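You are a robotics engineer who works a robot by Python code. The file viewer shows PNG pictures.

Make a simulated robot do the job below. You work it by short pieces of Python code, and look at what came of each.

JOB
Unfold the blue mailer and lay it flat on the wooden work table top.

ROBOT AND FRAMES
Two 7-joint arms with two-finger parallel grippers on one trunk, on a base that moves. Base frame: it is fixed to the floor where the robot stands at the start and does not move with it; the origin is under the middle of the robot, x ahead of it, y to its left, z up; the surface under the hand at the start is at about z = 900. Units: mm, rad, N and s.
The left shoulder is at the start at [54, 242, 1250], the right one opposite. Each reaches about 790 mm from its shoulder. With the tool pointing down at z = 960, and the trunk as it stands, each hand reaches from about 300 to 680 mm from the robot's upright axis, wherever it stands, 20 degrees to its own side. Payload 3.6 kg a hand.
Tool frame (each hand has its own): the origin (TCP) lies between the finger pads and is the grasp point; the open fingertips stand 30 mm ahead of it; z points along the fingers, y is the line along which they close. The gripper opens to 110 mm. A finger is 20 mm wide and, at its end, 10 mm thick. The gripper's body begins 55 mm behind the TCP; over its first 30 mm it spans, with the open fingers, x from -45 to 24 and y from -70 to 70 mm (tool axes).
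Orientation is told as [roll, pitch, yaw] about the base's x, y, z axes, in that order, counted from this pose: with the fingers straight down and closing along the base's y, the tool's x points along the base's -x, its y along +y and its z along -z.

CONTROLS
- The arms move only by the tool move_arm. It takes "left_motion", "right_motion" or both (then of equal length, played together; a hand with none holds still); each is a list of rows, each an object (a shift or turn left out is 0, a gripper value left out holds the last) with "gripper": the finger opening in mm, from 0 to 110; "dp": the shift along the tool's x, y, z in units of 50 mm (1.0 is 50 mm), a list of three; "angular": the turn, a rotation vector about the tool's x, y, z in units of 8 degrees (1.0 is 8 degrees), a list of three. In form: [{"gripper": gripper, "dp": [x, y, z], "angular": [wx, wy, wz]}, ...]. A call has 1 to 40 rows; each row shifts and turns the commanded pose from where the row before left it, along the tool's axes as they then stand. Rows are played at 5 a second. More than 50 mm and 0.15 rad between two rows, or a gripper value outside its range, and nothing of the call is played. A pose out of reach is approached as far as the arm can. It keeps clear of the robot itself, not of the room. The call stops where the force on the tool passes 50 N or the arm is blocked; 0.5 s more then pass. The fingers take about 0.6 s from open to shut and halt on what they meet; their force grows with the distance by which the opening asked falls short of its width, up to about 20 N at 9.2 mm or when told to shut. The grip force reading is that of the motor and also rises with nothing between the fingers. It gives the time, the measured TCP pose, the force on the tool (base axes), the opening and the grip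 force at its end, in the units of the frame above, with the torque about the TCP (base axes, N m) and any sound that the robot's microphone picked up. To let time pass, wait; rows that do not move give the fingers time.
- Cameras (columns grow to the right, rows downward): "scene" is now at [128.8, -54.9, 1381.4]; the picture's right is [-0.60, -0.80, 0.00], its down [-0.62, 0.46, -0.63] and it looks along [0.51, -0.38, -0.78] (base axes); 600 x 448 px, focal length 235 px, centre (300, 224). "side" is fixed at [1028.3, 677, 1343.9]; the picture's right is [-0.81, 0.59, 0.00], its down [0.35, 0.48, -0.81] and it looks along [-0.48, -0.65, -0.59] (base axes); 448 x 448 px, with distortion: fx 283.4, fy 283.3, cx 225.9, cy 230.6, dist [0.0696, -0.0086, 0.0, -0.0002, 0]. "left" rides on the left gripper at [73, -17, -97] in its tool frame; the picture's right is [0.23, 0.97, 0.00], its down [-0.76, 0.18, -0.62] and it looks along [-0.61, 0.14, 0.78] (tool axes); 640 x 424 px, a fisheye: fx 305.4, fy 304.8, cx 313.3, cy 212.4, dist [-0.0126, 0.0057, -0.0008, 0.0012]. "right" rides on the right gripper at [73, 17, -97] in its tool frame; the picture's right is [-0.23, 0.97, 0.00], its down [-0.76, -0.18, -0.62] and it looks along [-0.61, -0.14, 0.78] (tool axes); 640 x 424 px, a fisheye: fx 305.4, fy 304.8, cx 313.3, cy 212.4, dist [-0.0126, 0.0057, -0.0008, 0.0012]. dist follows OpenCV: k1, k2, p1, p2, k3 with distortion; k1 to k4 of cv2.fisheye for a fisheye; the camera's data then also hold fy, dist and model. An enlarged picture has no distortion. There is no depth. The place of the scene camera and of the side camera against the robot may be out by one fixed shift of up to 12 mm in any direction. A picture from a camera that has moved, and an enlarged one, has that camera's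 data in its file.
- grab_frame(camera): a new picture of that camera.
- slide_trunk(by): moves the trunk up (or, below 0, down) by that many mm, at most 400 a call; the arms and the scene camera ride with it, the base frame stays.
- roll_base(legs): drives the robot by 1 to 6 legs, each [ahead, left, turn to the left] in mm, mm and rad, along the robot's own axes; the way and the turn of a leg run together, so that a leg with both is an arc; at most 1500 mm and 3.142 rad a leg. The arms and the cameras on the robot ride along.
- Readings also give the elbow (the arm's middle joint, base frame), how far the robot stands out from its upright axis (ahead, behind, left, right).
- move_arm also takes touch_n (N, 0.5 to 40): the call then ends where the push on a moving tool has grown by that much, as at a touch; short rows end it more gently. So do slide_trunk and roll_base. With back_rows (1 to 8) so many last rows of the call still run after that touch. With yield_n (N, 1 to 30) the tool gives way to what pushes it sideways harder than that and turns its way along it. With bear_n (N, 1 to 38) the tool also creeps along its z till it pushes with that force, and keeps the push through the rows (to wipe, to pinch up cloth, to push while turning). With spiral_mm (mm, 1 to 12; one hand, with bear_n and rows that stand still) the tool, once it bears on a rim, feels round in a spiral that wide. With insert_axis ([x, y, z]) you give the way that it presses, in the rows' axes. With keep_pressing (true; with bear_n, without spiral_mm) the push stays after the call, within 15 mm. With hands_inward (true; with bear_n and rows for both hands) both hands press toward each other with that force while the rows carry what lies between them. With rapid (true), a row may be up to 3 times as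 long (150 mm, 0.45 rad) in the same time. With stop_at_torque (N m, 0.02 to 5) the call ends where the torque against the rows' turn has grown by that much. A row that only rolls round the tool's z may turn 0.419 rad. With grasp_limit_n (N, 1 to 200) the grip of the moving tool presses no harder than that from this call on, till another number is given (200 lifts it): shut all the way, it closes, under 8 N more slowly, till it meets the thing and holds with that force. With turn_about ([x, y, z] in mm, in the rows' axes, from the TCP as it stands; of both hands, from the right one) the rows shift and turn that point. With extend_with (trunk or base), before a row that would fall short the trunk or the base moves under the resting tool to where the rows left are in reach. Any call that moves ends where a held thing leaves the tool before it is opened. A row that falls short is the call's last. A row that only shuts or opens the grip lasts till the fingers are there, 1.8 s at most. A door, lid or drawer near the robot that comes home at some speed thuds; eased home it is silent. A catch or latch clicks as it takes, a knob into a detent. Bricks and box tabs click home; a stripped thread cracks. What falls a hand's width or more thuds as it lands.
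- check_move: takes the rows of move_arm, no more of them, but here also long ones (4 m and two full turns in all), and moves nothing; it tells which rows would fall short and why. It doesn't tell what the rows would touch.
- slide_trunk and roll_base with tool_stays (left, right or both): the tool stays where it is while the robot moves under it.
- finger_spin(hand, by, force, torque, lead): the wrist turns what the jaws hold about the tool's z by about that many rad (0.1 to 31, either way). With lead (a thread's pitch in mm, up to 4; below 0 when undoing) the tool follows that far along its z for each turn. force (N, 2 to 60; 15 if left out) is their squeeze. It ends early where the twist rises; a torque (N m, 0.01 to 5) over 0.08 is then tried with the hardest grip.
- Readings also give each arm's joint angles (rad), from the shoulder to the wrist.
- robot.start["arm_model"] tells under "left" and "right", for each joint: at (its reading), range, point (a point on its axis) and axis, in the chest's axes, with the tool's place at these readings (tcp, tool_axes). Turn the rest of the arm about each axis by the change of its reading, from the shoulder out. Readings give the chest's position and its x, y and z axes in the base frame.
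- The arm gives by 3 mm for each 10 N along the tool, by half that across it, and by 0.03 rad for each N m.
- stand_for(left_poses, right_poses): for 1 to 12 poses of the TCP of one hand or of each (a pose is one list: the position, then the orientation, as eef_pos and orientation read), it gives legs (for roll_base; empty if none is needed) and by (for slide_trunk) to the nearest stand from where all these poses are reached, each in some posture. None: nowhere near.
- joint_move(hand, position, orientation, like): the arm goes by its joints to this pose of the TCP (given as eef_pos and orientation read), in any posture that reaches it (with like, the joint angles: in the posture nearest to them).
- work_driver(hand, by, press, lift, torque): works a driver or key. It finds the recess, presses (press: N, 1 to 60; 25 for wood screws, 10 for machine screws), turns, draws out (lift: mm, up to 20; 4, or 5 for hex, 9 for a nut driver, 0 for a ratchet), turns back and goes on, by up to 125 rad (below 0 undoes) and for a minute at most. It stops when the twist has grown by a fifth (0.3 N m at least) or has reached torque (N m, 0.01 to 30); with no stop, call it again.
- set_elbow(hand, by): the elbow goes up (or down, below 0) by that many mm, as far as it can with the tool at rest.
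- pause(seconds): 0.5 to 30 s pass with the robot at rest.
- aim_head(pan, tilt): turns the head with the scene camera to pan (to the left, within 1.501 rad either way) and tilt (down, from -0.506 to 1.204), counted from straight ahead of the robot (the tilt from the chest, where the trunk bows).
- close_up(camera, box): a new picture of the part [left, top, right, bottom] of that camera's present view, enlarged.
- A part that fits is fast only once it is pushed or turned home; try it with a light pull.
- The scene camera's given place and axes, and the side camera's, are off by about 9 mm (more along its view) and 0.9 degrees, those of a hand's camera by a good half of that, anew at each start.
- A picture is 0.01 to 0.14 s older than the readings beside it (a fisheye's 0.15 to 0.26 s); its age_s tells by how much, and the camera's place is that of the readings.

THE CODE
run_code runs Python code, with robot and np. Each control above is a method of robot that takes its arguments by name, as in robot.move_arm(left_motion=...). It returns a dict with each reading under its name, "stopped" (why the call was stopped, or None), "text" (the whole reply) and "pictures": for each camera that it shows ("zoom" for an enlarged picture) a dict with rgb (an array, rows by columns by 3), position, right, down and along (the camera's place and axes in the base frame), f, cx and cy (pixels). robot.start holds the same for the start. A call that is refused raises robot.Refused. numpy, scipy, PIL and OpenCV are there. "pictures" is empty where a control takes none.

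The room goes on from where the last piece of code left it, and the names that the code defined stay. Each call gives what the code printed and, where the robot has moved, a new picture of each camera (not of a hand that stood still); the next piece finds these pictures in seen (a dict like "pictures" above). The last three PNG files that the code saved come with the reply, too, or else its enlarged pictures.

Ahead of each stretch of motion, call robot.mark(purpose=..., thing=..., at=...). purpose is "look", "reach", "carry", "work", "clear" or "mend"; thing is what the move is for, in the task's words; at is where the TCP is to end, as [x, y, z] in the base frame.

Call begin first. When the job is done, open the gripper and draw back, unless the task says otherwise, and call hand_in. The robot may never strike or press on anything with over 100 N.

Request:
begin()

```text
The code runs in /workdir/runs/start0.
clock: 0.0
left_eef_pos: [412.0, -19.4, 1235.9]
left_orientation: [0.0, 0.0, 0.002]
left_wrist_force: [0.4, 0.8, 0.3]
left_wrist_torque: [0.02, 0.02, 0.0]
left_width: 109.9
left_grip_force: 0.0
left_joint angles: [2.206, 0.14, -1.672, 1.517, 2.73, -1.927, 1.977]
left_elbow: [324.4, 257.1, 1409.6]
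right_eef_pos: [295.2, -372.1, 1238.7]
right_orientation: [0.001, -0.002, 0.0]
right_wrist_force: [0.3, -0.3, 0.4]
right_wrist_torque: [0.05, 0.02, 0.0]
right_width: 110.0
right_grip_force: 0.0
right_joint angles: [0.363, 2.428, -0.093, 2.189, 2.861, -1.562, 0.801]
right_elbow: [20.2, -448.0, 1482.7]
trunk travel left (down, up): [-365.0, 399.0]
robot x, y, heading: [-0.1, 0.1, 0.002]
stands out: [468.0, 299.0, 315.0, 523.0]
chest position: [35.3, -0.1, 1251.9]
chest axes: [[0.9954, 0.0, -0.0962], [0.0, 1.0, 0.0002], [0.0962, -0.0002, 0.9954]]
head pan, tilt: [-0.637, 0.888]
at 0 s; pictures: scene, right, left, side
```

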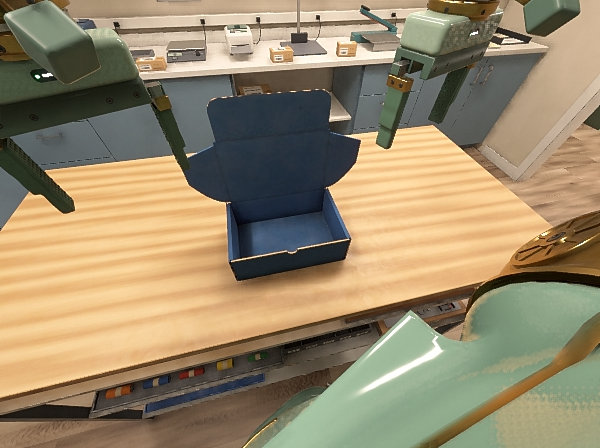

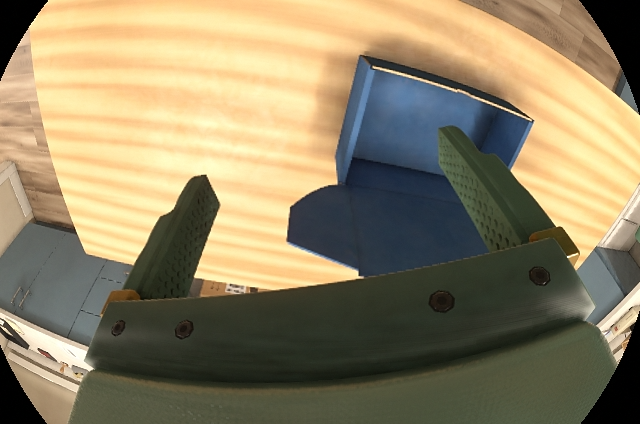

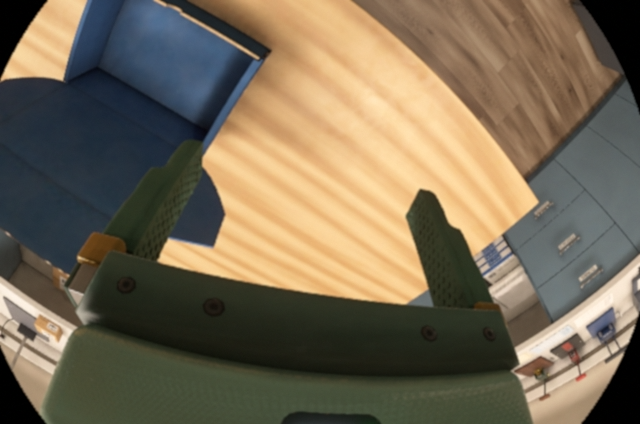

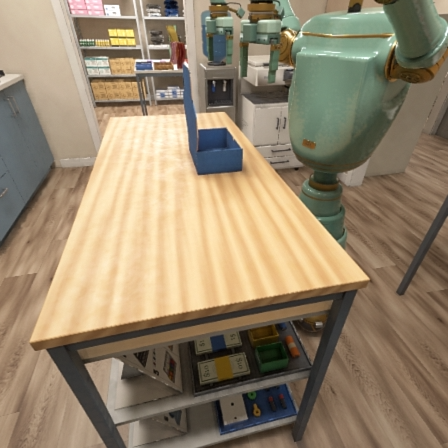

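```python
print(robot.start.keys())
for k,v in robot.start['pictures'].items():
    print(k,{a:(b if a!='rgb' else b.shape) for a,b in v.items()})
z=robot.close_up(camera='scene',box=[170,70,390,300])
z2=robot.close_up(camera='side',box=[160,50,280,190])
z3=robot.close_up(camera='right',box=[270,30,560,290])
print(z.keys(), z['text'])
```

```text
dict_keys(['stopped', 'text', 'clock', 'left_eef_pos', 'left_orientation', 'left_wrist_force', 'left_wrist_torque', 'left_width', 'left_grip_force', 'left_joint angles', 'left_elbow', 'right_eef_pos', 'right_orientation', 'right_wrist_force', 'right_wrist_torque', 'right_width', 'right_grip_force', 'right_joint angles', 'right_elbow', 'trunk travel left (down, up)', 'robot x, y, heading', 'stands out', 'chest position', 'chest axes', 'head pan, tilt', 'pictures', 'arm_model'])
scene {'position': array([ 128.8,  -54.9, 1381.4]), 'right': array([-5.952e-01, -8.036e-01,  1.000e-04]), 'down': array([-0.6236,  0.4618, -0.6308]), 'along': array([ 0.5069, -0.3755, -0.7759]), 'f': 234.9, 'cx': 300.0, 'cy': 224.0, 'age_s': 0.045, 'rgb': (448, 600, 3)}
right {'position': array([ 223.7, -354.4, 1337.2]), 'right': array([ 2.258e-01,  9.742e-01, -1.000e-04]), 'down': array([ 0.7632, -0.1769,  0.6215]), 'along': array([ 0.6054, -0.1404, -0.7835]), 'f': 305.4, 'cx': 313.3, 'cy': 212.4, 'fy': 304.8, 'dist': array([-0.0126,  0.0057, -0.0008,  0.0012]), 'model': 'fisheye', 'age_s': 0.16, 'rgb': (424, 640, 3)}
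left {'position': array([ 339.1,  -36.6, 1332.7]), 'right': array([-2.279e-01,  9.737e-01, -1.000e-04]), 'down': array([0.7612, 0.1781, 0.6236]), 'along': array([ 0.6072,  0.1421, -0.7818]), 'f': 305.4, 'cx': 313.3, 'cy': 212.4, 'fy': 304.8, 'dist': array([-0.0126,  0.0057, -0.0008,  0.0012]), 'model': 'fisheye', 'age_s': 0.184, 'rgb': (424, 640, 3)}
side {'position': array([1028.3,  677. , 1343.9]), 'right': array([-0.8069,  0.5907,  0.    ]), 'down': array([ 0.3499,  0.4779, -0.8057]), 'along': array([-0.4759, -0.6501, -0.5923]), 'f': 283.4, 'cx': 225.9, 'cy': 230.6, 'fy': 283.3, 'dist': array([ 0.0696, -0.0086,  0.    , -0.0002,  0.    ]), 'model': 'radial', 'age_s': 0.024, 'rgb': (448, 448, 3)}
dict_keys(['stopped', 'text', '1.95 times; it has an f, cx and cy of its own', 'pictures']) 1.95 times; it has an f, cx and cy of its own
at 0 s; pictures: 002_zoom.png, 003_zoom.png, 004_zoom.png
```

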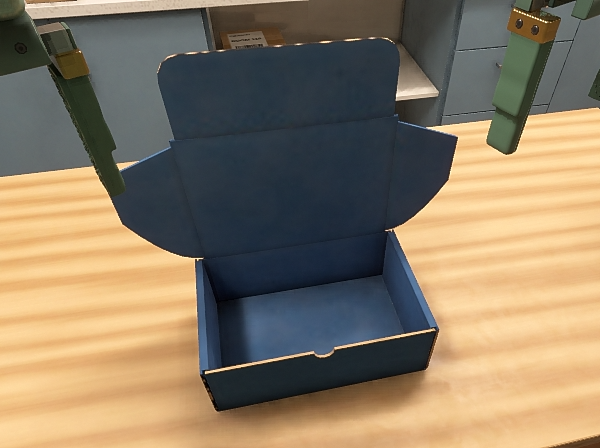

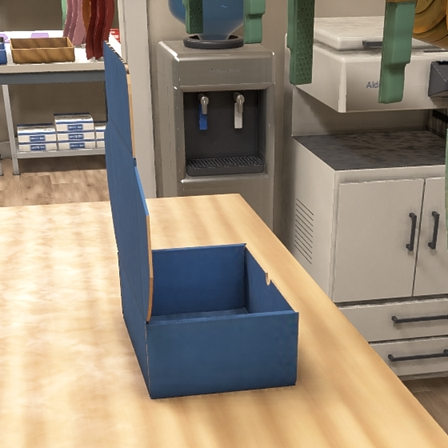

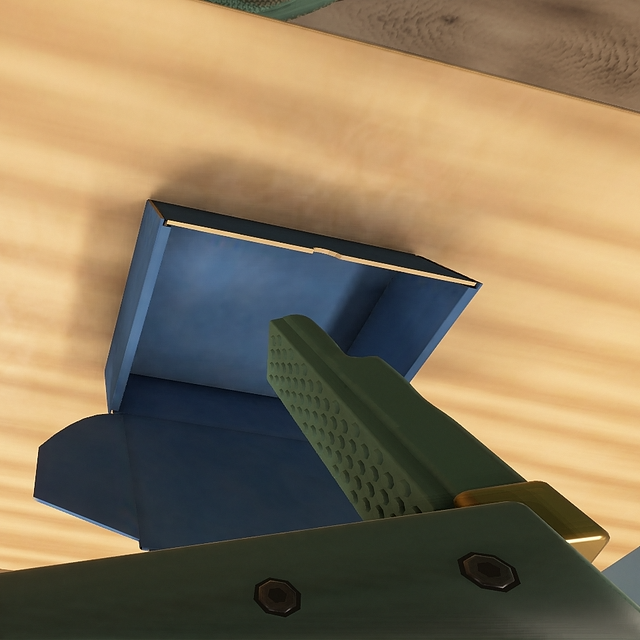

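```python
z=robot.close_up(camera='scene',box=[215,185,295,290])
z2=robot.close_up(camera='scene',box=[285,175,365,280])
z3=robot.close_up(camera='left',box=[40,0,290,170])
```

```text
at 0 s; pictures: 005_zoom.png, 006_zoom.png, 007_zoom.png
```

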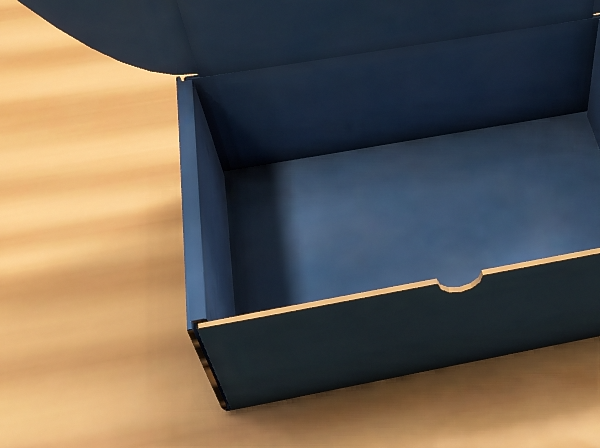

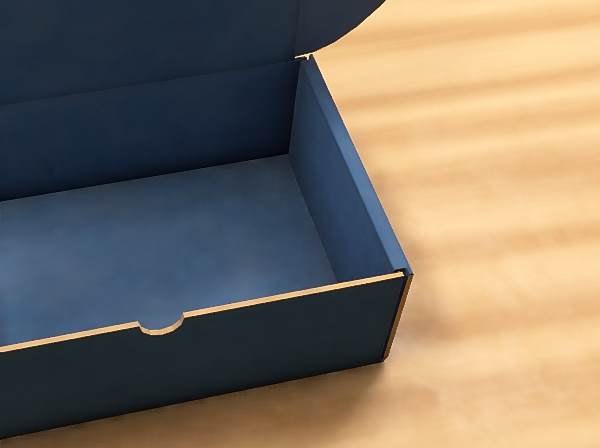

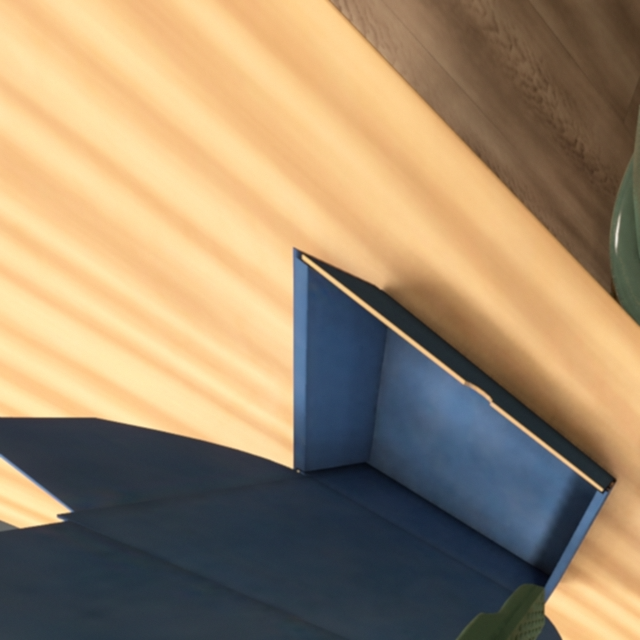

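```python
z=robot.close_up(camera='right',box=[320,45,420,195])
z2=robot.close_up(camera='right',box=[450,80,550,190])
z3=robot.close_up(camera='side',box=[180,115,255,185])
```

```text
at 0 s; pictures: 008_zoom.png, 009_zoom.png, 010_zoom.png
```

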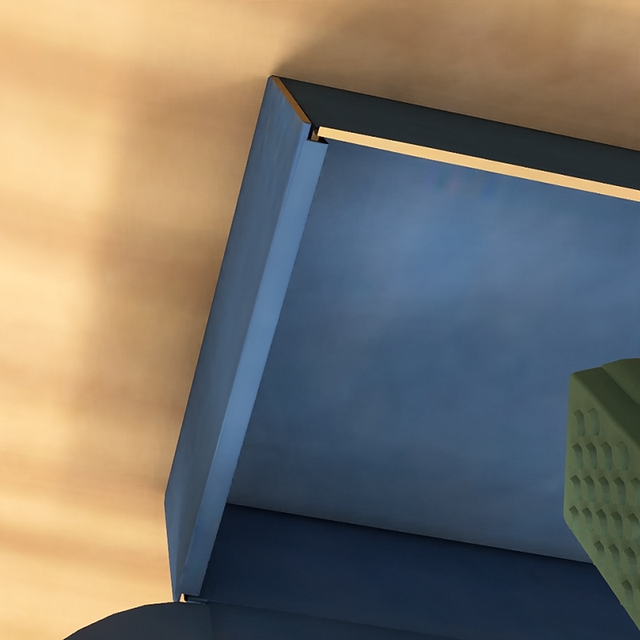

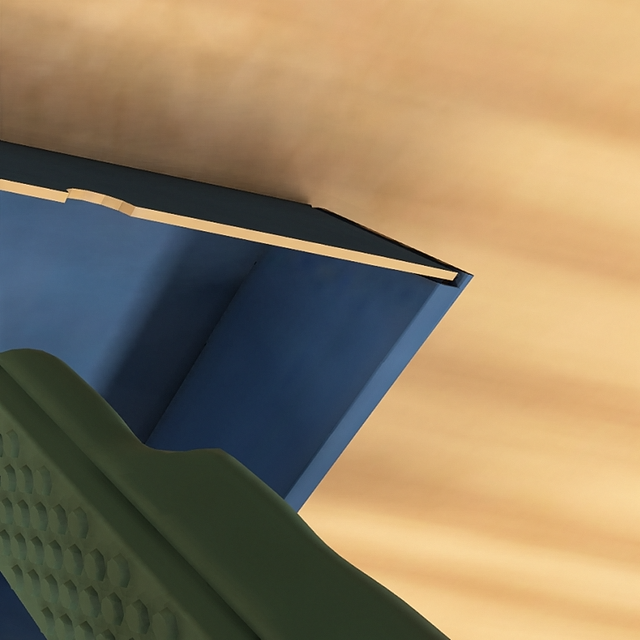

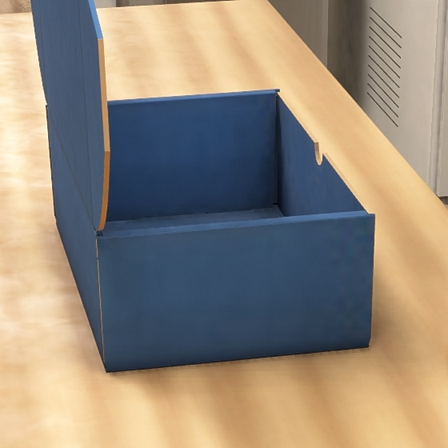

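```python
import cv2
from PIL import Image
from scipy.spatial.transform import Rotation as Rot
np.set_printoptions(precision=1,suppress=True,linewidth=150)
def ray(p,u,v):
    f=p['f'];fy=p.get('fy',f)
    K=np.array([[f,0,p['cx']],[0,fy,p['cy']],[0,0,1.]])
    m=p.get('model')
    pt=np.array([[[u,v]]],float)
    if m=='fisheye':
        x,y=cv2.fisheye.undistortPoints(pt,K,np.array(p['dist'],float))[0,0]
    elif m=='radial':
        x,y=cv2.undistortPoints(pt,K,np.array(p['dist'],float))[0,0]
    else:
        x=(u-p['cx'])/f;y=(v-p['cy'])/fy
    d=np.array(p['along'])+x*np.array(p['right'])+y*np.array(p['down'])
    return np.array(p['position'],float),d/np.linalg.norm(d)
def proj(p,X):
    X=np.atleast_2d(np.array(X,float))-np.array(p['position'])
    c=np.stack([X@p['right'],X@p['down'],X@p['along']],1)
    f=p['f'];fy=p.get('fy',f);m=p.get('model')
    K=np.array([[f,0,p['cx']],[0,fy,p['cy']],[0,0,1.]])
    if m=='fisheye':
        r=np.hypot(c[:,0],c[:,1]);th=np.arctan2(r,c[:,2]);k=p['dist']
        td=th*(1+k[0]*th**2+k[1]*th**4+k[2]*th**6+k[3]*th**8)
        s=td/np.maximum(r,1e-9)
        return np.stack([f*c[:,0]*s+p['cx'],fy*c[:,1]*s+p['cy']],1)
    if m=='radial':
        return cv2.projectPoints(c,np.zeros(3),np.zeros(3),K,np.array(p['dist'],float))[0][:,0]
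    return np.stack([f*c[:,0]/c[:,2]+p['cx'],fy*c[:,1]/c[:,2]+p['cy']],1)
def onz(p,u,v,z):
    o,d=ray(p,u,v);return o+d*(z-o[2])/d[2]
def tri(obs):
    A=np.zeros((3,3));b=np.zeros(3);R=[]
    for p,u,v in obs:
        o,d=ray(p,u,v);M=np.eye(3)-np.outer(d,d);A+=M;b+=M@o;R.append((o,M))
    X=np.linalg.solve(A,b)
    return X,np.array([np.linalg.norm(M@(X-o)) for o,M in R])
def zoom(cam,box):
    return robot.close_up(camera=cam,box=box)['pictures']['zoom']
S1=zoom('scene',[215,185,295,290]);S2=zoom('scene',[285,175,365,280]);L1=zoom('left',[40,0,290,170])
R1=zoom('right',[320,45,420,195]);R2=zoom('right',[450,80,550,190]);D1=zoom('side',[180,115,255,185])
S0=zoom('scene',[170,70,390,300]);D0=zoom('side',[160,50,280,190]);R0=zoom('right',[270,30,560,290])
for n,p in dict(S1=S1,L1=L1,R1=R1,D1=D1).items(): print(n,{a:b for a,b in p.items() if a!='rgb'})
# corners: front-left top outer, front-right top outer, etc
print('FLtop',tri([(S1,187,331),(R2,474,274),(D1,375,214),(L1,615,484)]))
print('FRtop',tri([(S2,414,274),(R1,309,124),(D1,279,90),(L1,294,248)]))
print('BLtop',tri([(S1,177,76),(D1,100,237)]))
print('BRtop',tri([(S2,313,55),(R1,178,601),(L1,295,470)]))
print('FLbot',tri([(S1,224,410),(R2,312,205),(D1,370,347)]))
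print('FRbot',tri([(S2,385,361),(R1,272,75),(L1,384,289)]))
print('BRin',tri([(S2,289,154),(R1,229,504),(L1,367,462)]))
print('BLbot',onz(D1,106,372,900))
```

```text
S1 {'position': array([ 128.8,  -54.9, 1381.4]), 'right': array([-0.6, -0.8,  0. ]), 'down': array([-0.6,  0.5, -0.6]), 'along': array([ 0.5, -0.4, -0.8]), 'f': 1002.4, 'cx': 492.0, 'cy': 166.4, 'age_s': 0.045}
L1 {'position': array([ 339.1,  -36.6, 1332.7]), 'right': array([-0.2,  1. , -0. ]), 'down': array([0.8, 0.2, 0.6]), 'along': array([ 0.6,  0.1, -0.8]), 'f': 309.5, 'cx': 663.6, 'cy': 663.6, 'age_s': 0.184}
R1 {'position': array([ 223.7, -354.4, 1337.2]), 'right': array([ 0.2,  1. , -0. ]), 'down': array([ 0.8, -0.2,  0.6]), 'along': array([ 0.6, -0.1, -0.8]), 'f': 1086.1, 'cx': 84.8, 'cy': 702.0, 'age_s': 0.16}
D1 {'position': array([1028.3,  677. , 1343.9]), 'right': array([-0.8,  0.6,  0. ]), 'down': array([ 0.3,  0.5, -0.8]), 'along': array([-0.5, -0.7, -0.6]), 'f': 1699.0, 'cx': 273.8, 'cy': 702.8, 'age_s': 0.024}
FLtop (array([399.9, -74.5, 984. ]), array([7.7, 6. , 3.7, 3.2]))
FRtop (array([ 301.4, -309.1,  980.9]), array([8.2, 4.3, 0.5, 6.7]))
BLtop (array([ 548.6, -147.3,  979.6]), array([0.5, 0.5]))
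BRtop (array([ 454.5, -375. ,  979.8]), array([9.8, 5.2, 5.5]))
FLbot (array([399.9, -76. , 900.2]), array([5.8, 6.4, 3.4]))
FRbot (array([ 302.2, -308.1,  894.4]), array([7.3, 4. , 6.1]))
BRin (array([ 445.8, -349.5,  921.4]), array([14.9,  8.5,  7.2]))
BLbot [ 554.9 -140.1  900. ]
at 0 s; pictures: 017_zoom.png, 018_zoom.png, 019_zoom.png
```

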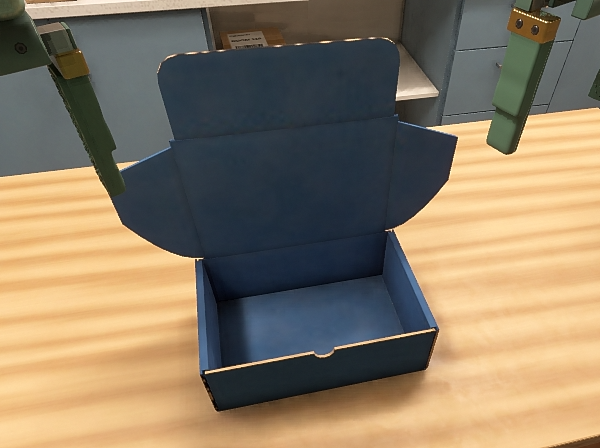

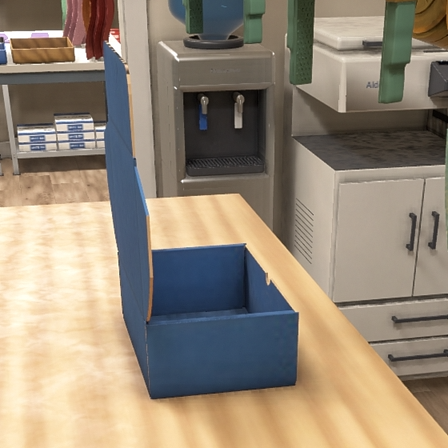

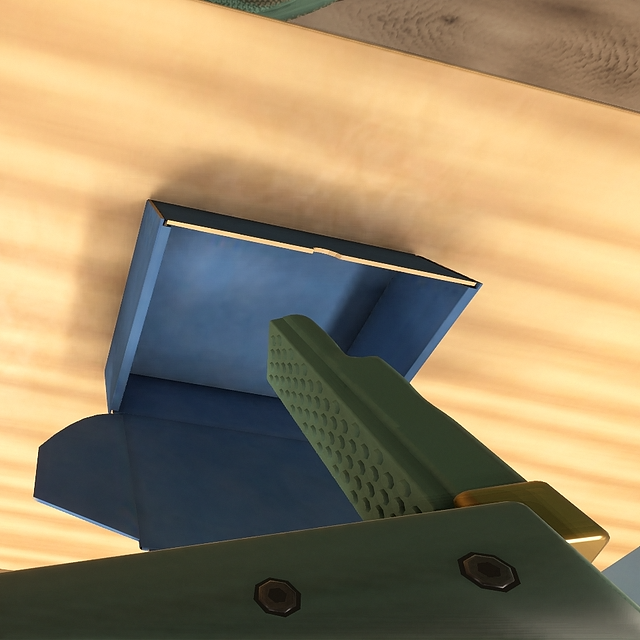

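```python
def enh(p,name,gain=None,gam=0.6,scale=1.5,crop=None):
    a=p['rgb'].astype(float) if isinstance(p,dict) else p.astype(float)
    if crop: a=a[crop[1]:crop[3],crop[0]:crop[2]]
    a=np.clip(a/(gain or 160),0,1)**gam*255
    im=Image.fromarray(a.astype(np.uint8));im=im.resize((int(im.width*scale),int(im.height*scale)),Image.BICUBIC);im.save(name)
a=zoom('scene',[300,195,360,255]);enh(a,'a.png')
b=zoom('right',[460,95,530,165]);enh(b,'b.png',gain=110)
c=zoom('side',[195,120,245,165]);enh(c,'c.png',scale=2)
```

```text
at 0 s; pictures: a.png, b.png, c.png
```

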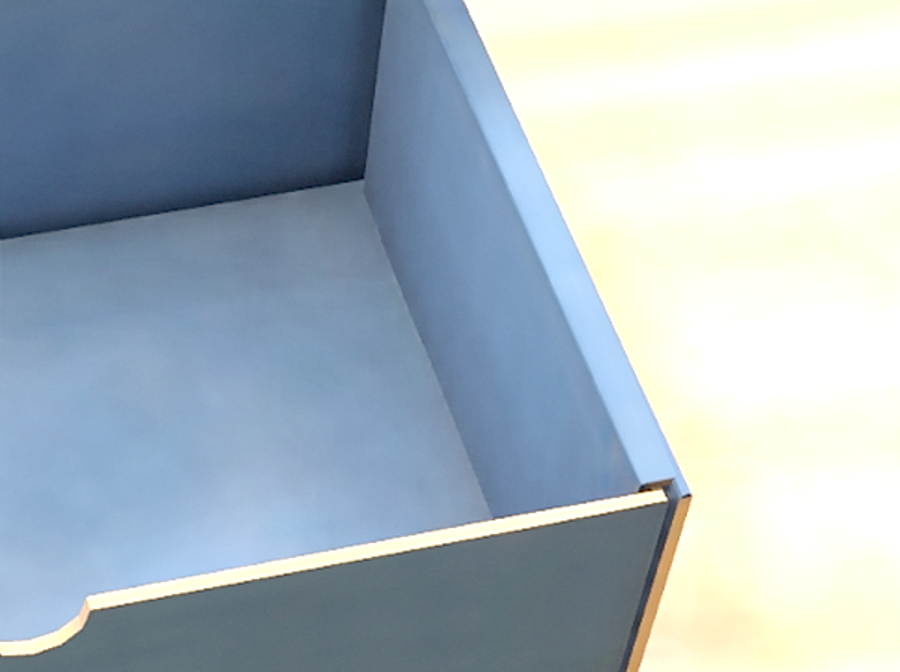

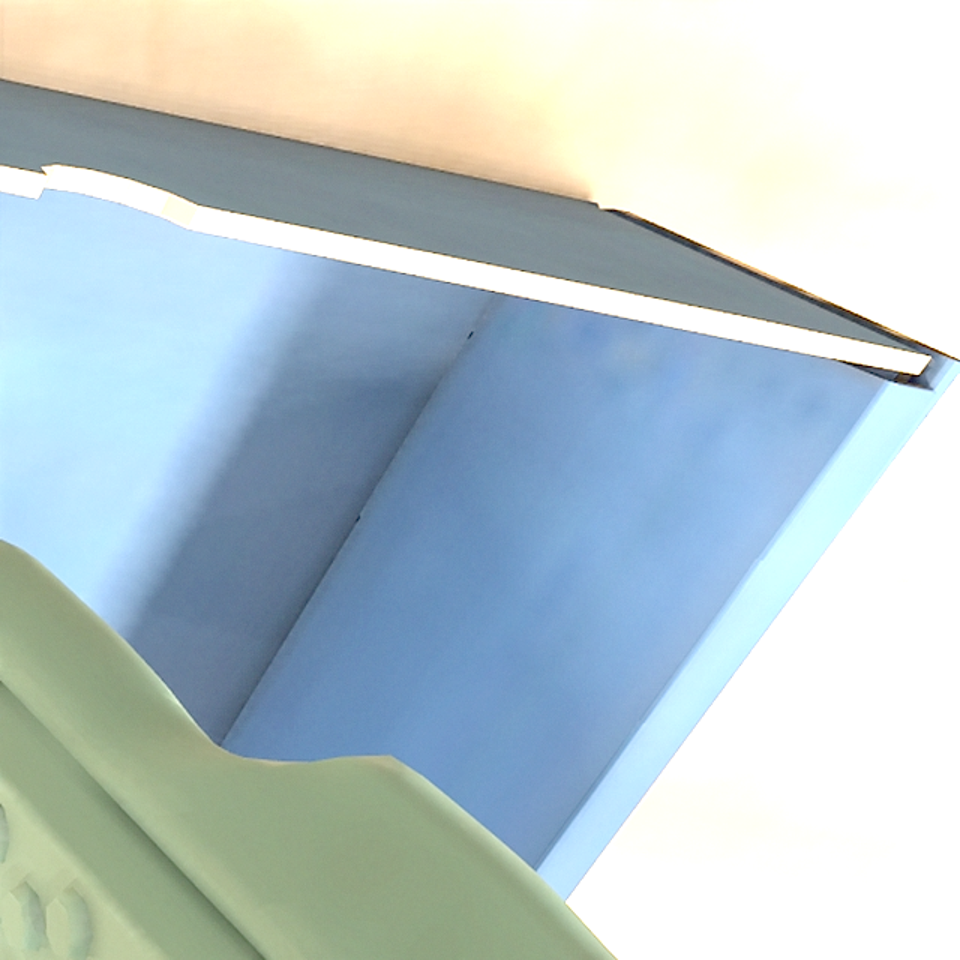

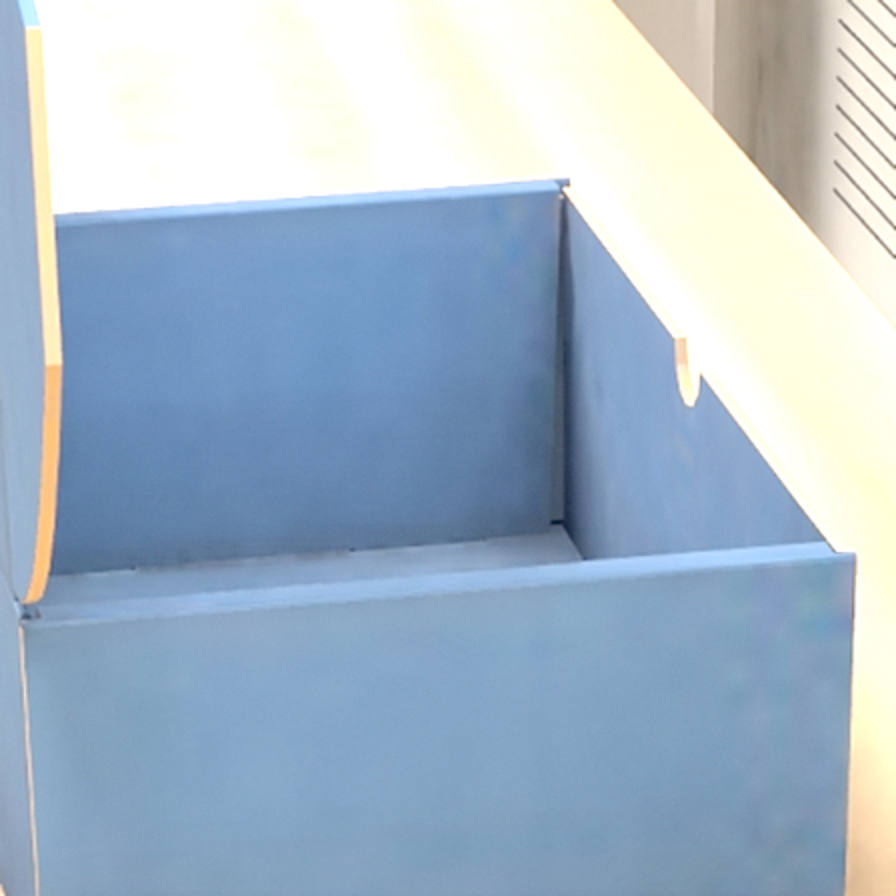

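```python
from scipy.optimize import least_squares
P0=robot.start['pictures']
def adj(p,e):
    q=dict(p);Rm=Rot.from_rotvec(e[3:]).as_matrix()
    q['position']=np.array(p['position'])+e[:3]
    for k in('right','down','along'):q[k]=Rm@np.array(p[k])
    return q
# box coords: a = toward back, b = to left, origin floor centre
def boxpt(x,a,b,h):
    c,s=np.cos(x[2]),np.sin(x[2]);return np.array([x[0]+a*c-b*s,x[1]+a*s+b*c,x[6]+h])
obs=[('s',S1,187,331,(-1,1,1)),('r',R2,474,274,(-1,1,1)),('d',D1,375,214,(-1,1,1)),('l',L1,615,484,(-1,1,1)),
('s',S2,414,274,(-1,-1,1)),('r',R1,309,124,(-1,-1,1)),('d',D1,279,90,(-1,-1,1)),('l',L1,294,248,(-1,-1,1)),
('s',S1,177,76,(1,1,1)),('d',D1,100,237,(1,1,1)),('s',S2,313,55,(1,-1,1)),('r',R1,178,601,(1,-1,1)),('l',L1,295,470,(1,-1,1)),
('s',S1,224,410,(-1,1,0)),('r',R2,312,205,(-1,1,0)),('d',D1,370,347,(-1,1,0)),('s',S2,385,361,(-1,-1,0)),('r',R1,272,75,(-1,-1,0)),('l',L1,384,289,(-1,-1,0)),('d',D1,106,372,(1,1,0)),('r',R1,165,498,(1,-1,0))]
ci=dict(s=0,r=1,l=2,d=3)
def res(x):
    r=[]
    for c,p,u,v,(a,b,h) in obs:
        q=adj(p,x[7+6*ci[c]:13+6*ci[c]]);X=boxpt(x,a*x[3]/2,b*x[4]/2,h*x[5])
        o,d=ray(q,u,v);w=X-o;r+=list((w-d*(w@d))/1.0)
    for c,i in ci.items():
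        k=1 if c in'sd' else .55
        e=x[7+6*i:13+6*i];r+=list(e[:3]/(6*k))+list(e[3:]/(0.009*k))
    r.append((x[6]-900)/3)
    return np.array(r)
x0=np.r_[426,-226,-0.4,165,252,80,900,np.zeros(24)]
sol=least_squares(res,x0,x_scale=np.r_[1,1,.01,1,1,1,1,np.tile([1,1,1,.002,.002,.002],4)]);x=sol.x
np.set_printoptions(precision=3)
print(x[:7]);print(x[7:].reshape(4,6));print(np.abs(res(x)[:63]).max())
np.set_printoptions(precision=1)
E={c:x[7+6*i:13+6*i] for c,i in ci.items()};BX=x[:7].copy()
def tobox(X,x=None):
    x=BX if x is None else x
    c,s=np.cos(x[2]),np.sin(x[2]);d=np.array(X)-[x[0],x[1],x[6]];return np.array([d[0]*c+d[1]*s,-d[0]*s+d[1]*c,d[2]])
sd=adj(P0['side'],E['d']);sc=adj(P0['scene'],E['s'])
for n,(u,v) in dict(nearL=(371,280),farL=(30,342),farR=(110,118),nearR=(226,113)).items():
    X=onz(sd,u,v,BX[6]);print(n,X,tobox(X))
for n,(u,v) in dict(farR=(434,125),farL=(45,171),near1=(0,398),near2=(460,287),r=(550,224)).items():
    X=onz(sc,u,v,BX[6]);print(n,X,tobox(X))
s0=adj(S0,E['s']);d0=adj(D0,E['d']);r0=adj(R0,E['r']);l1=adj(L1,E['l'])
print('lid corner R',tobox(tri([(s0,396,115),(r0,140,550),(l1,58,516)])[0]))
print('flap R',tobox(tri([(s0,458,137),(r0,34,496)])[0]),tobox(tri([(s0,449,179),(r0,39,447),(l1,95,418)])[0]))
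def ona(p,u,v,a):
    o,d=ray(p,u,v);ob=tobox(o);db=tobox(o+d)-ob;return ob+db*(a-ob[0])/db[0]
for uv in [(396,115),(170,140),(280,42),(458,137),(449,179),(290,244)]: print(uv,ona(s0,*uv,BX[3]/2-3))
print('robot',tobox([0,0,900]))
print(robot.start['arm_model'])
```

```text
[ 425.644 -223.467   -0.4    164.625  253.057   84.103  901.653]
[[ 2.583  4.994  5.784 -0.007  0.001  0.013]
 [ 1.029 -0.954 -4.695 -0.002  0.002  0.002]
 [-1.092 -1.918  0.785 -0.     0.006 -0.01 ]
 [-2.375  4.499  0.528  0.001  0.006  0.003]]
2.362538015719636
nearL [522.3 514.4 901.7] [-198.3  717.3    0. ]
farL [1120.1  257.4  901.7] [452.4 713.3   0. ]
farR [  567.8 -1031.3   901.7] [ 445.4 -688.8    0. ]
nearR [ -34.3 -771.7  901.7] [-210.2 -684.     0. ]
farR [  559.1 -1040.7   901.7] [ 441.1 -700.8    0. ]
farL [1111.6  258.3  901.7] [444.3 710.9   0. ]
near1 [438.2 335.9 901.7] [-206.2  520.2    0. ]
near2 [ 102.3 -466.9  901.7] [-203.  -350.1    0. ]
r [  61.  -833.8  901.7] [ -98.3 -704.1    0. ]
lid corner R [  82.4 -115.8  242.4]
flap R [  83.1 -189.2  206.6] [  79.2 -188.9  153.9]
(396, 115) [  79.3 -111.5  244. ]
(170, 140) [ 79.3 112.7 244.8]
(280, 42) [ 79.3   0.4 322.7]
(458, 137) [  79.3 -186.7  209.6]
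(449, 179) [  79.3 -187.5  154.2]
(290, 244) [79.3  9.9 88.1]
robot [-479.1   40.1   -1.7]
{'left': {'at': [2.20679, 0.13963, -1.6722, 1.51756, 2.72882, -1.92719, 1.97798], 'range': [[-1.15192, 2.96706], [-0.40143, 2.56563], [-2.56563, 2.56563], [0.03491, 2.51327], [-2.86234, 2.86234], [-2.86234, 2.86234], [-3.00197, 3.00197]], 'point': [[19.5, 173.9, 0.2], [19.5, 241.9, 0.2], [94.0, 255.0, 55.3], [273.0, 256.7, 183.8], [315.6, 172.3, 203.9], [357.4, -19.0, 210.3], [362.8, -19.0, 155.5]], 'axis': [[0.0, -1.0, 0.0002], [-0.5943, 0.0001, 0.8043], [-0.7964, -0.1393, -0.5885], [0.5799, 0.1, -0.8085], [-0.2137, 0.9764, -0.0324], [-0.8399, 0.3425, 0.421], [-0.0965, 0.0002, 0.9953]], 'slides': [False, False, False, False, False, False, False], 'tcp': [375.8, -19.0, 21.2], 'tool_axes': [[-0.9953, -0.0007, -0.0965], [-0.0007, 1.0, -0.0003], [0.0965, -0.0002, -0.9953]]}, 'right': {'at': [0.36355, 2.42775, -0.09303, 2.18899, 2.8599, -1.56294, 0.80058], 'range': [[-1.15192, 2.96706], [-0.40143, 2.56563], [-2.56563, 2.56563], [0.03491, 2.51327], [-2.86234, 2.86234], [-2.86234, 2.86234], [-3.00197, 3.00197]], 'point': [[19.5, -173.5, 0.3], [19.5, -241.5, 0.3], [-5.7, -302.8, 66.4], [-36.7, -447.8, 229.4], [58.9, -434.8, 235.8], [241.4, -371.7, 203.1], [246.7, -371.8, 148.3]], 'axis': [[0.0, -1.0, 0.0002], [-0.9345, 0.0, -0.3559], [-0.269, -0.6547, 0.7064], [-0.1452, 0.7527, 0.6422], [0.9318, 0.3222, -0.1669], [0.6669, -0.6031, -0.4376], [0.0966, -0.0003, -0.9953]], 'slides': [False, False, False, False, False, False, False], 'tcp': [259.7, -371.8, 14.0], 'tool_axes': [[-0.9953, 0.0, -0.0966], [0.0, 1.0, -0.0003], [0.0966, -0.0003, -0.9953]]}}
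at 0 s; pictures: none, as the robot has not moved
```

```python
a=zoom('side',[190,0,310,100]);enh(a,'a.png',gain=255,gam=.8,scale=2)
b=zoom('scene',[350,0,600,170]);enh(b,'b.png',gain=255,gam=.7,scale=1.6)
c=zoom('side',[250,150,420,380]);enh(c,'c.png',gain=255,gam=.7,scale=2)
```

```text
at 0 s; pictures: a.png, b.png, c.png
```

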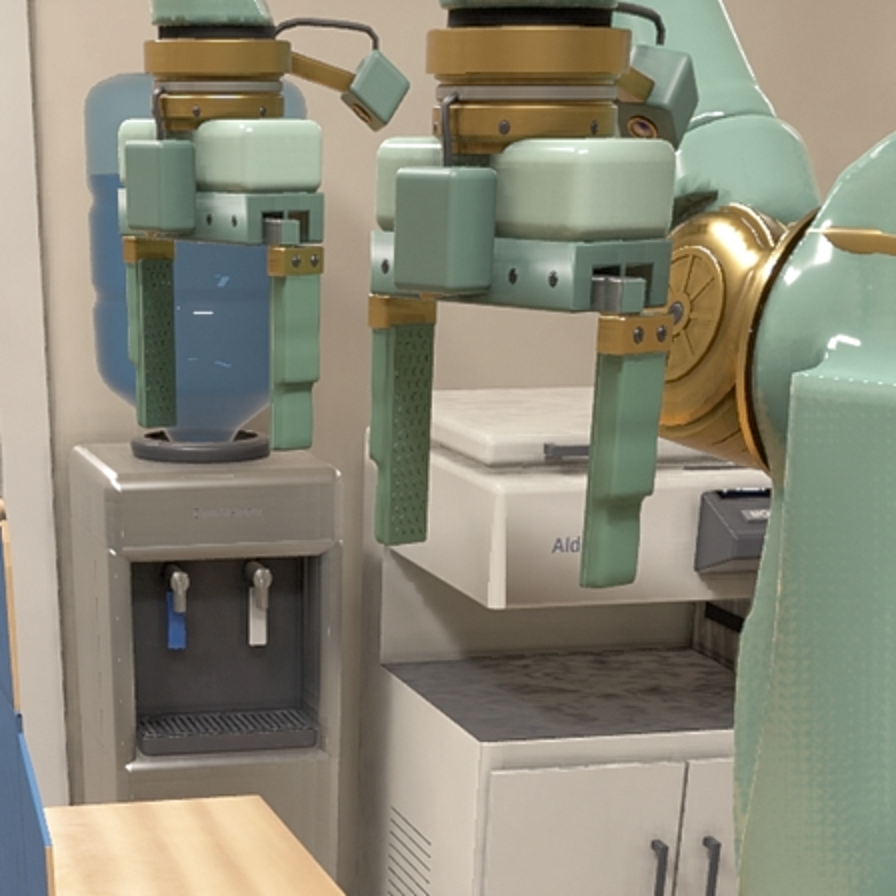

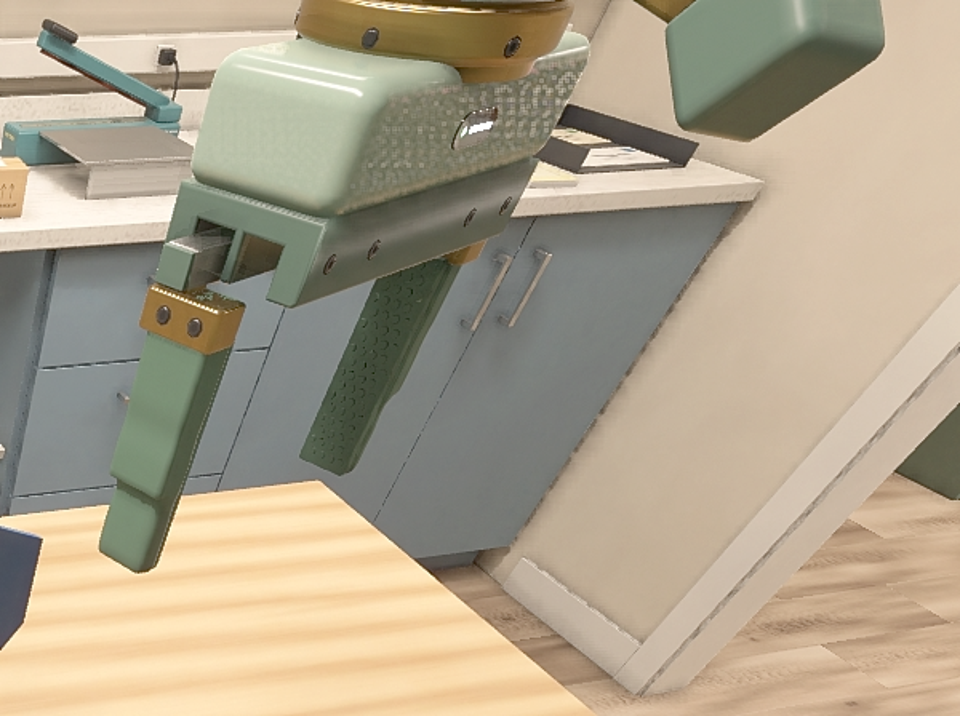

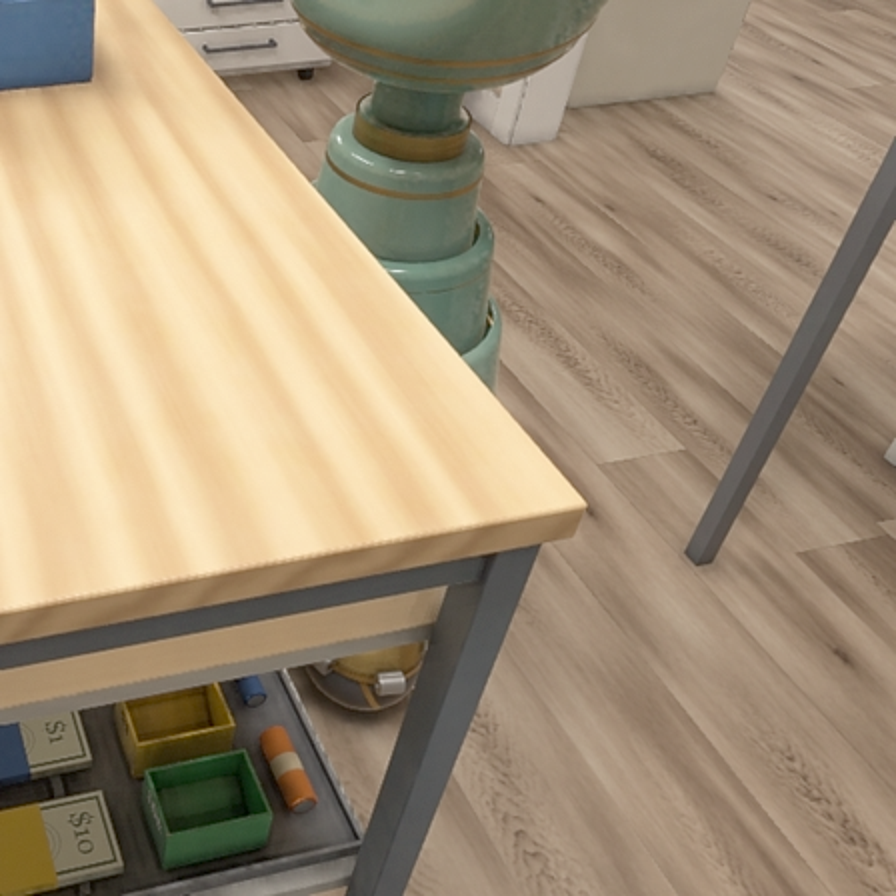

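```python
cc=adj(c,E['d'])
for uv,z in [((365,710),0),((365,680),50),((310,665),50),((410,690),50)]:
    X=onz(cc,uv[0]/2,uv[1]/2,z);print(X,np.hypot(*X[:2]),tobox(X))
d=zoom('side',[270,270,370,448]);enh(d,'a.png',gain=255,gam=.7,scale=2)
e=zoom('scene',[60,290,500,448]);enh(e,'b.png',gain=255,gam=.7,scale=1.6)
print('leg foot',tobox(onz(sd,297,440,0)))
print(robot.stand_for(left_poses=[[425,-223,935,0,0,-0.4]],right_poses=[[375,-345,965,0,0,-0.4]])['text'])
```

```text
[102.2 209.8   0. ] 233.35603547398983 [-466.6  273.2 -901.7]
[100.  196.2  50. ] 220.19176127400732 [-463.4  259.8 -851.7]
[142.5 135.7  50. ] 196.7214232469786 [-400.7  220.6 -851.7]
[ 63.1 242.3  50. ] 250.3844226769367 [-515.3  287.9 -851.7]
leg foot [-179.8  697.  -901.7]
legs: [[0.0, 0.0, -0.524]]
by: -100.0
at 0 s; pictures: scene, side, a.png, b.png
```

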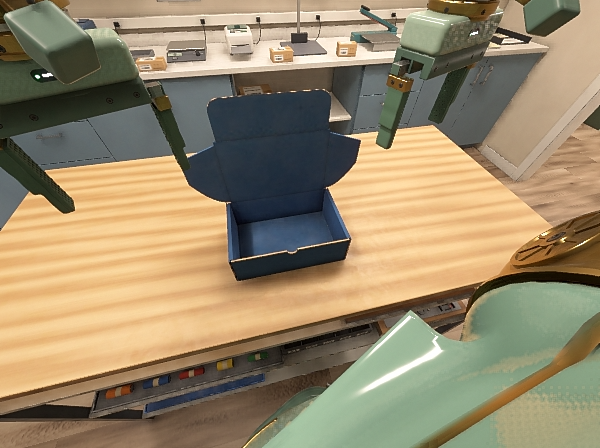

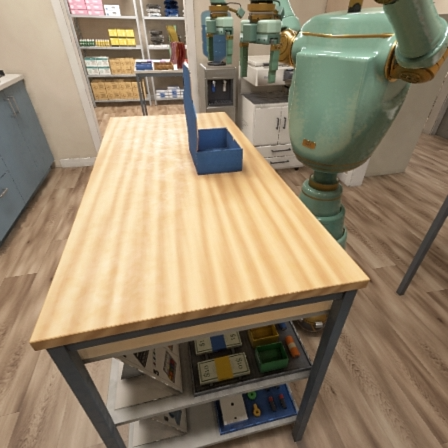

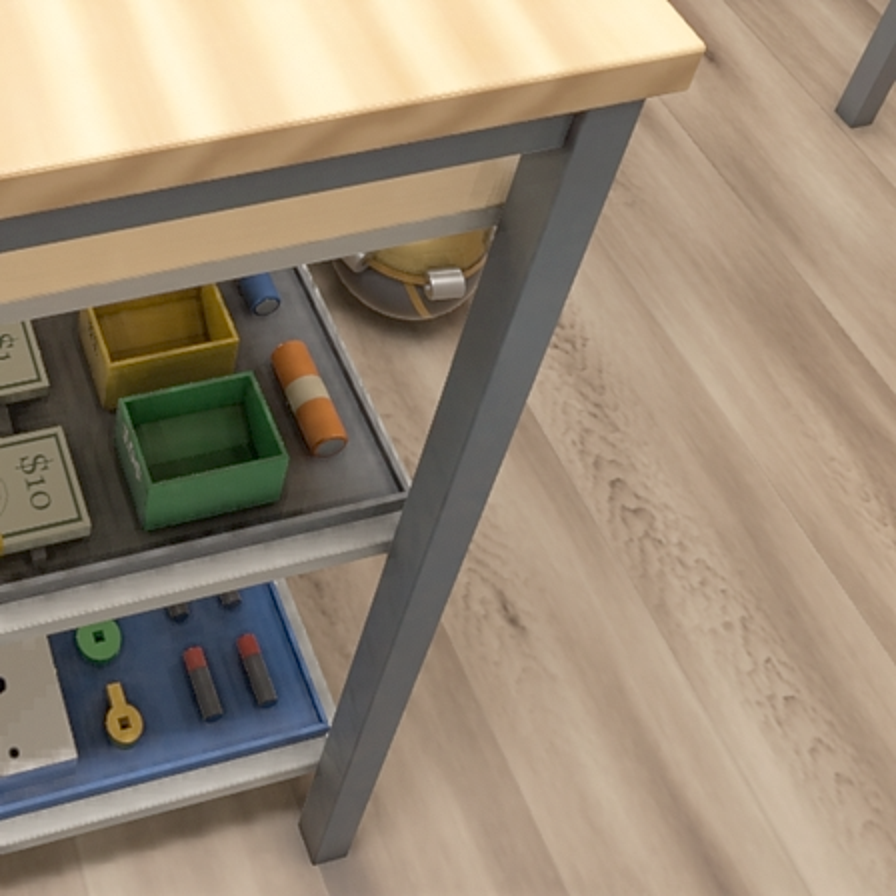

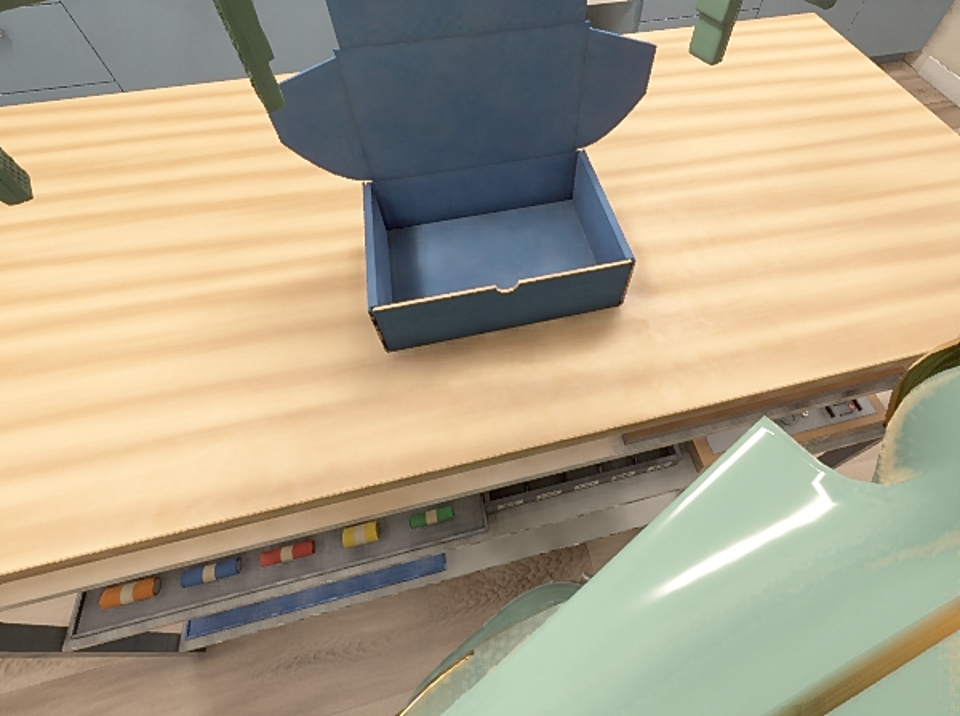

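```python
R0m=np.diag([-1.,1,-1])
def Rtool(o): return Rot.from_euler('xyz',o).as_matrix()@R0m
def Rb(): return Rot.from_euler('z',BX[2]).as_matrix()
def B(a,b,h): return boxpt(BX,a,b,h)
def RB(roll=0,pitch=0,yaw=0):
    # degrees, about box axes a,b,up : spin (yaw) first, then tilt
    return Rb()@Rot.from_euler('zyx',[yaw,pitch,roll],degrees=True).as_matrix()@R0m
def ori(R): return list(Rot.from_matrix(R@R0m).as_euler('xyz'))
ST=dict(robot.start)
def upd(r,show=True):
    global LAST
    LAST=r
    for k,v in r.items():
        if k not in('pictures','text'): ST[k]=v
    if show: rep(r)
    return r
def rep(r):
    print('stopped:',r.get('stopped'),'clock',r.get('clock'))
    for h in('left','right'):
        if h+'_eef_pos' in r:
            R=Rtool(r[h+'_orientation']);e=Rot.from_matrix(Rb().T@R@R0m).as_euler('zyx',degrees=True)[::-1]
            print(h,'tcp',tobox(r[h+'_eef_pos']),'rpy',e,'F',Rb().T@np.array(r[h+'_wrist_force']),'T',np.round(Rb().T@np.array(r[h+'_wrist_torque']),2).tolist(),'w',r[h+'_width'],'gf',r[h+'_grip_force'],'elbow',tobox(r[h+'_elbow']))
    known=('left_','right_','clock','trunk','robot x','stands','chest','head','at ')
    for l in r['text'].split('\n'):
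        if not l.startswith(known): print('  >',l)
robot.mark(purpose='reach',thing='blue mailer',at=[372,-215,1236])
r=upd(robot.roll_base(legs=[[0,-40,-0.4]]))
print(r['text'])
r=upd(robot.aim_head(pan=0.0,tilt=0.85),False)
```

```text
stopped: None clock 1.7
left tcp [-58.5 -13.3 333.6] rpy [-0.   0.1  0.5] F [ 0.4 -0.2  0. ] T [-0.01, -0.02, 0.0] w 109.9 gf 0.0 elbow [-148.2  262.4  508. ]
right tcp [-172.8 -367.9  338.2] rpy [-0.1  0.1  0.3] F [ 0.7 -0.5  0.2] T [-0.03, 0.01, 0.01] w 110.0 gf 0.1 elbow [-445.3 -443.7  582.3]
clock: 1.7
left_eef_pos: [366.6, -213.0, 1235.3]
left_orientation: [0.0, 0.001, -0.392]
left_wrist_force: [0.3, -0.3, 0.0]
left_wrist_torque: [-0.02, -0.01, 0.0]
left_width: 109.9
left_grip_force: 0.0
left_joint angles: [2.206, 0.138, -1.672, 1.517, 2.728, -1.927, 1.977]
left_elbow: [391.3, 75.9, 1409.7]
right_eef_pos: [123.2, -495.1, 1239.9]
right_orientation: [-0.001, 0.001, -0.394]
right_wrist_force: [0.5, -0.7, 0.2]
right_wrist_torque: [-0.02, 0.02, 0.01]
right_width: 110.0
right_grip_force: 0.1
right_joint angles: [0.363, 2.426, -0.094, 2.189, 2.859, -1.562, 0.801]
right_elbow: [-157.3, -458.8, 1484.0]
trunk travel left (down, up): [-365.0, 399.0]
robot x, y, heading: [-9.4, -37.8, -0.389]
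stands out: [468.0, 316.0, 316.0, 522.0]
chest position: [25.4, -50.8, 1251.3]
chest axes: [[0.9193, -0.3815, -0.0964], [0.3832, 0.9236, -0.0005], [0.0893, -0.0365, 0.9953]]
head pan, tilt: [-0.637, 0.888]
at 3 s; pictures: scene, right, left, side
```

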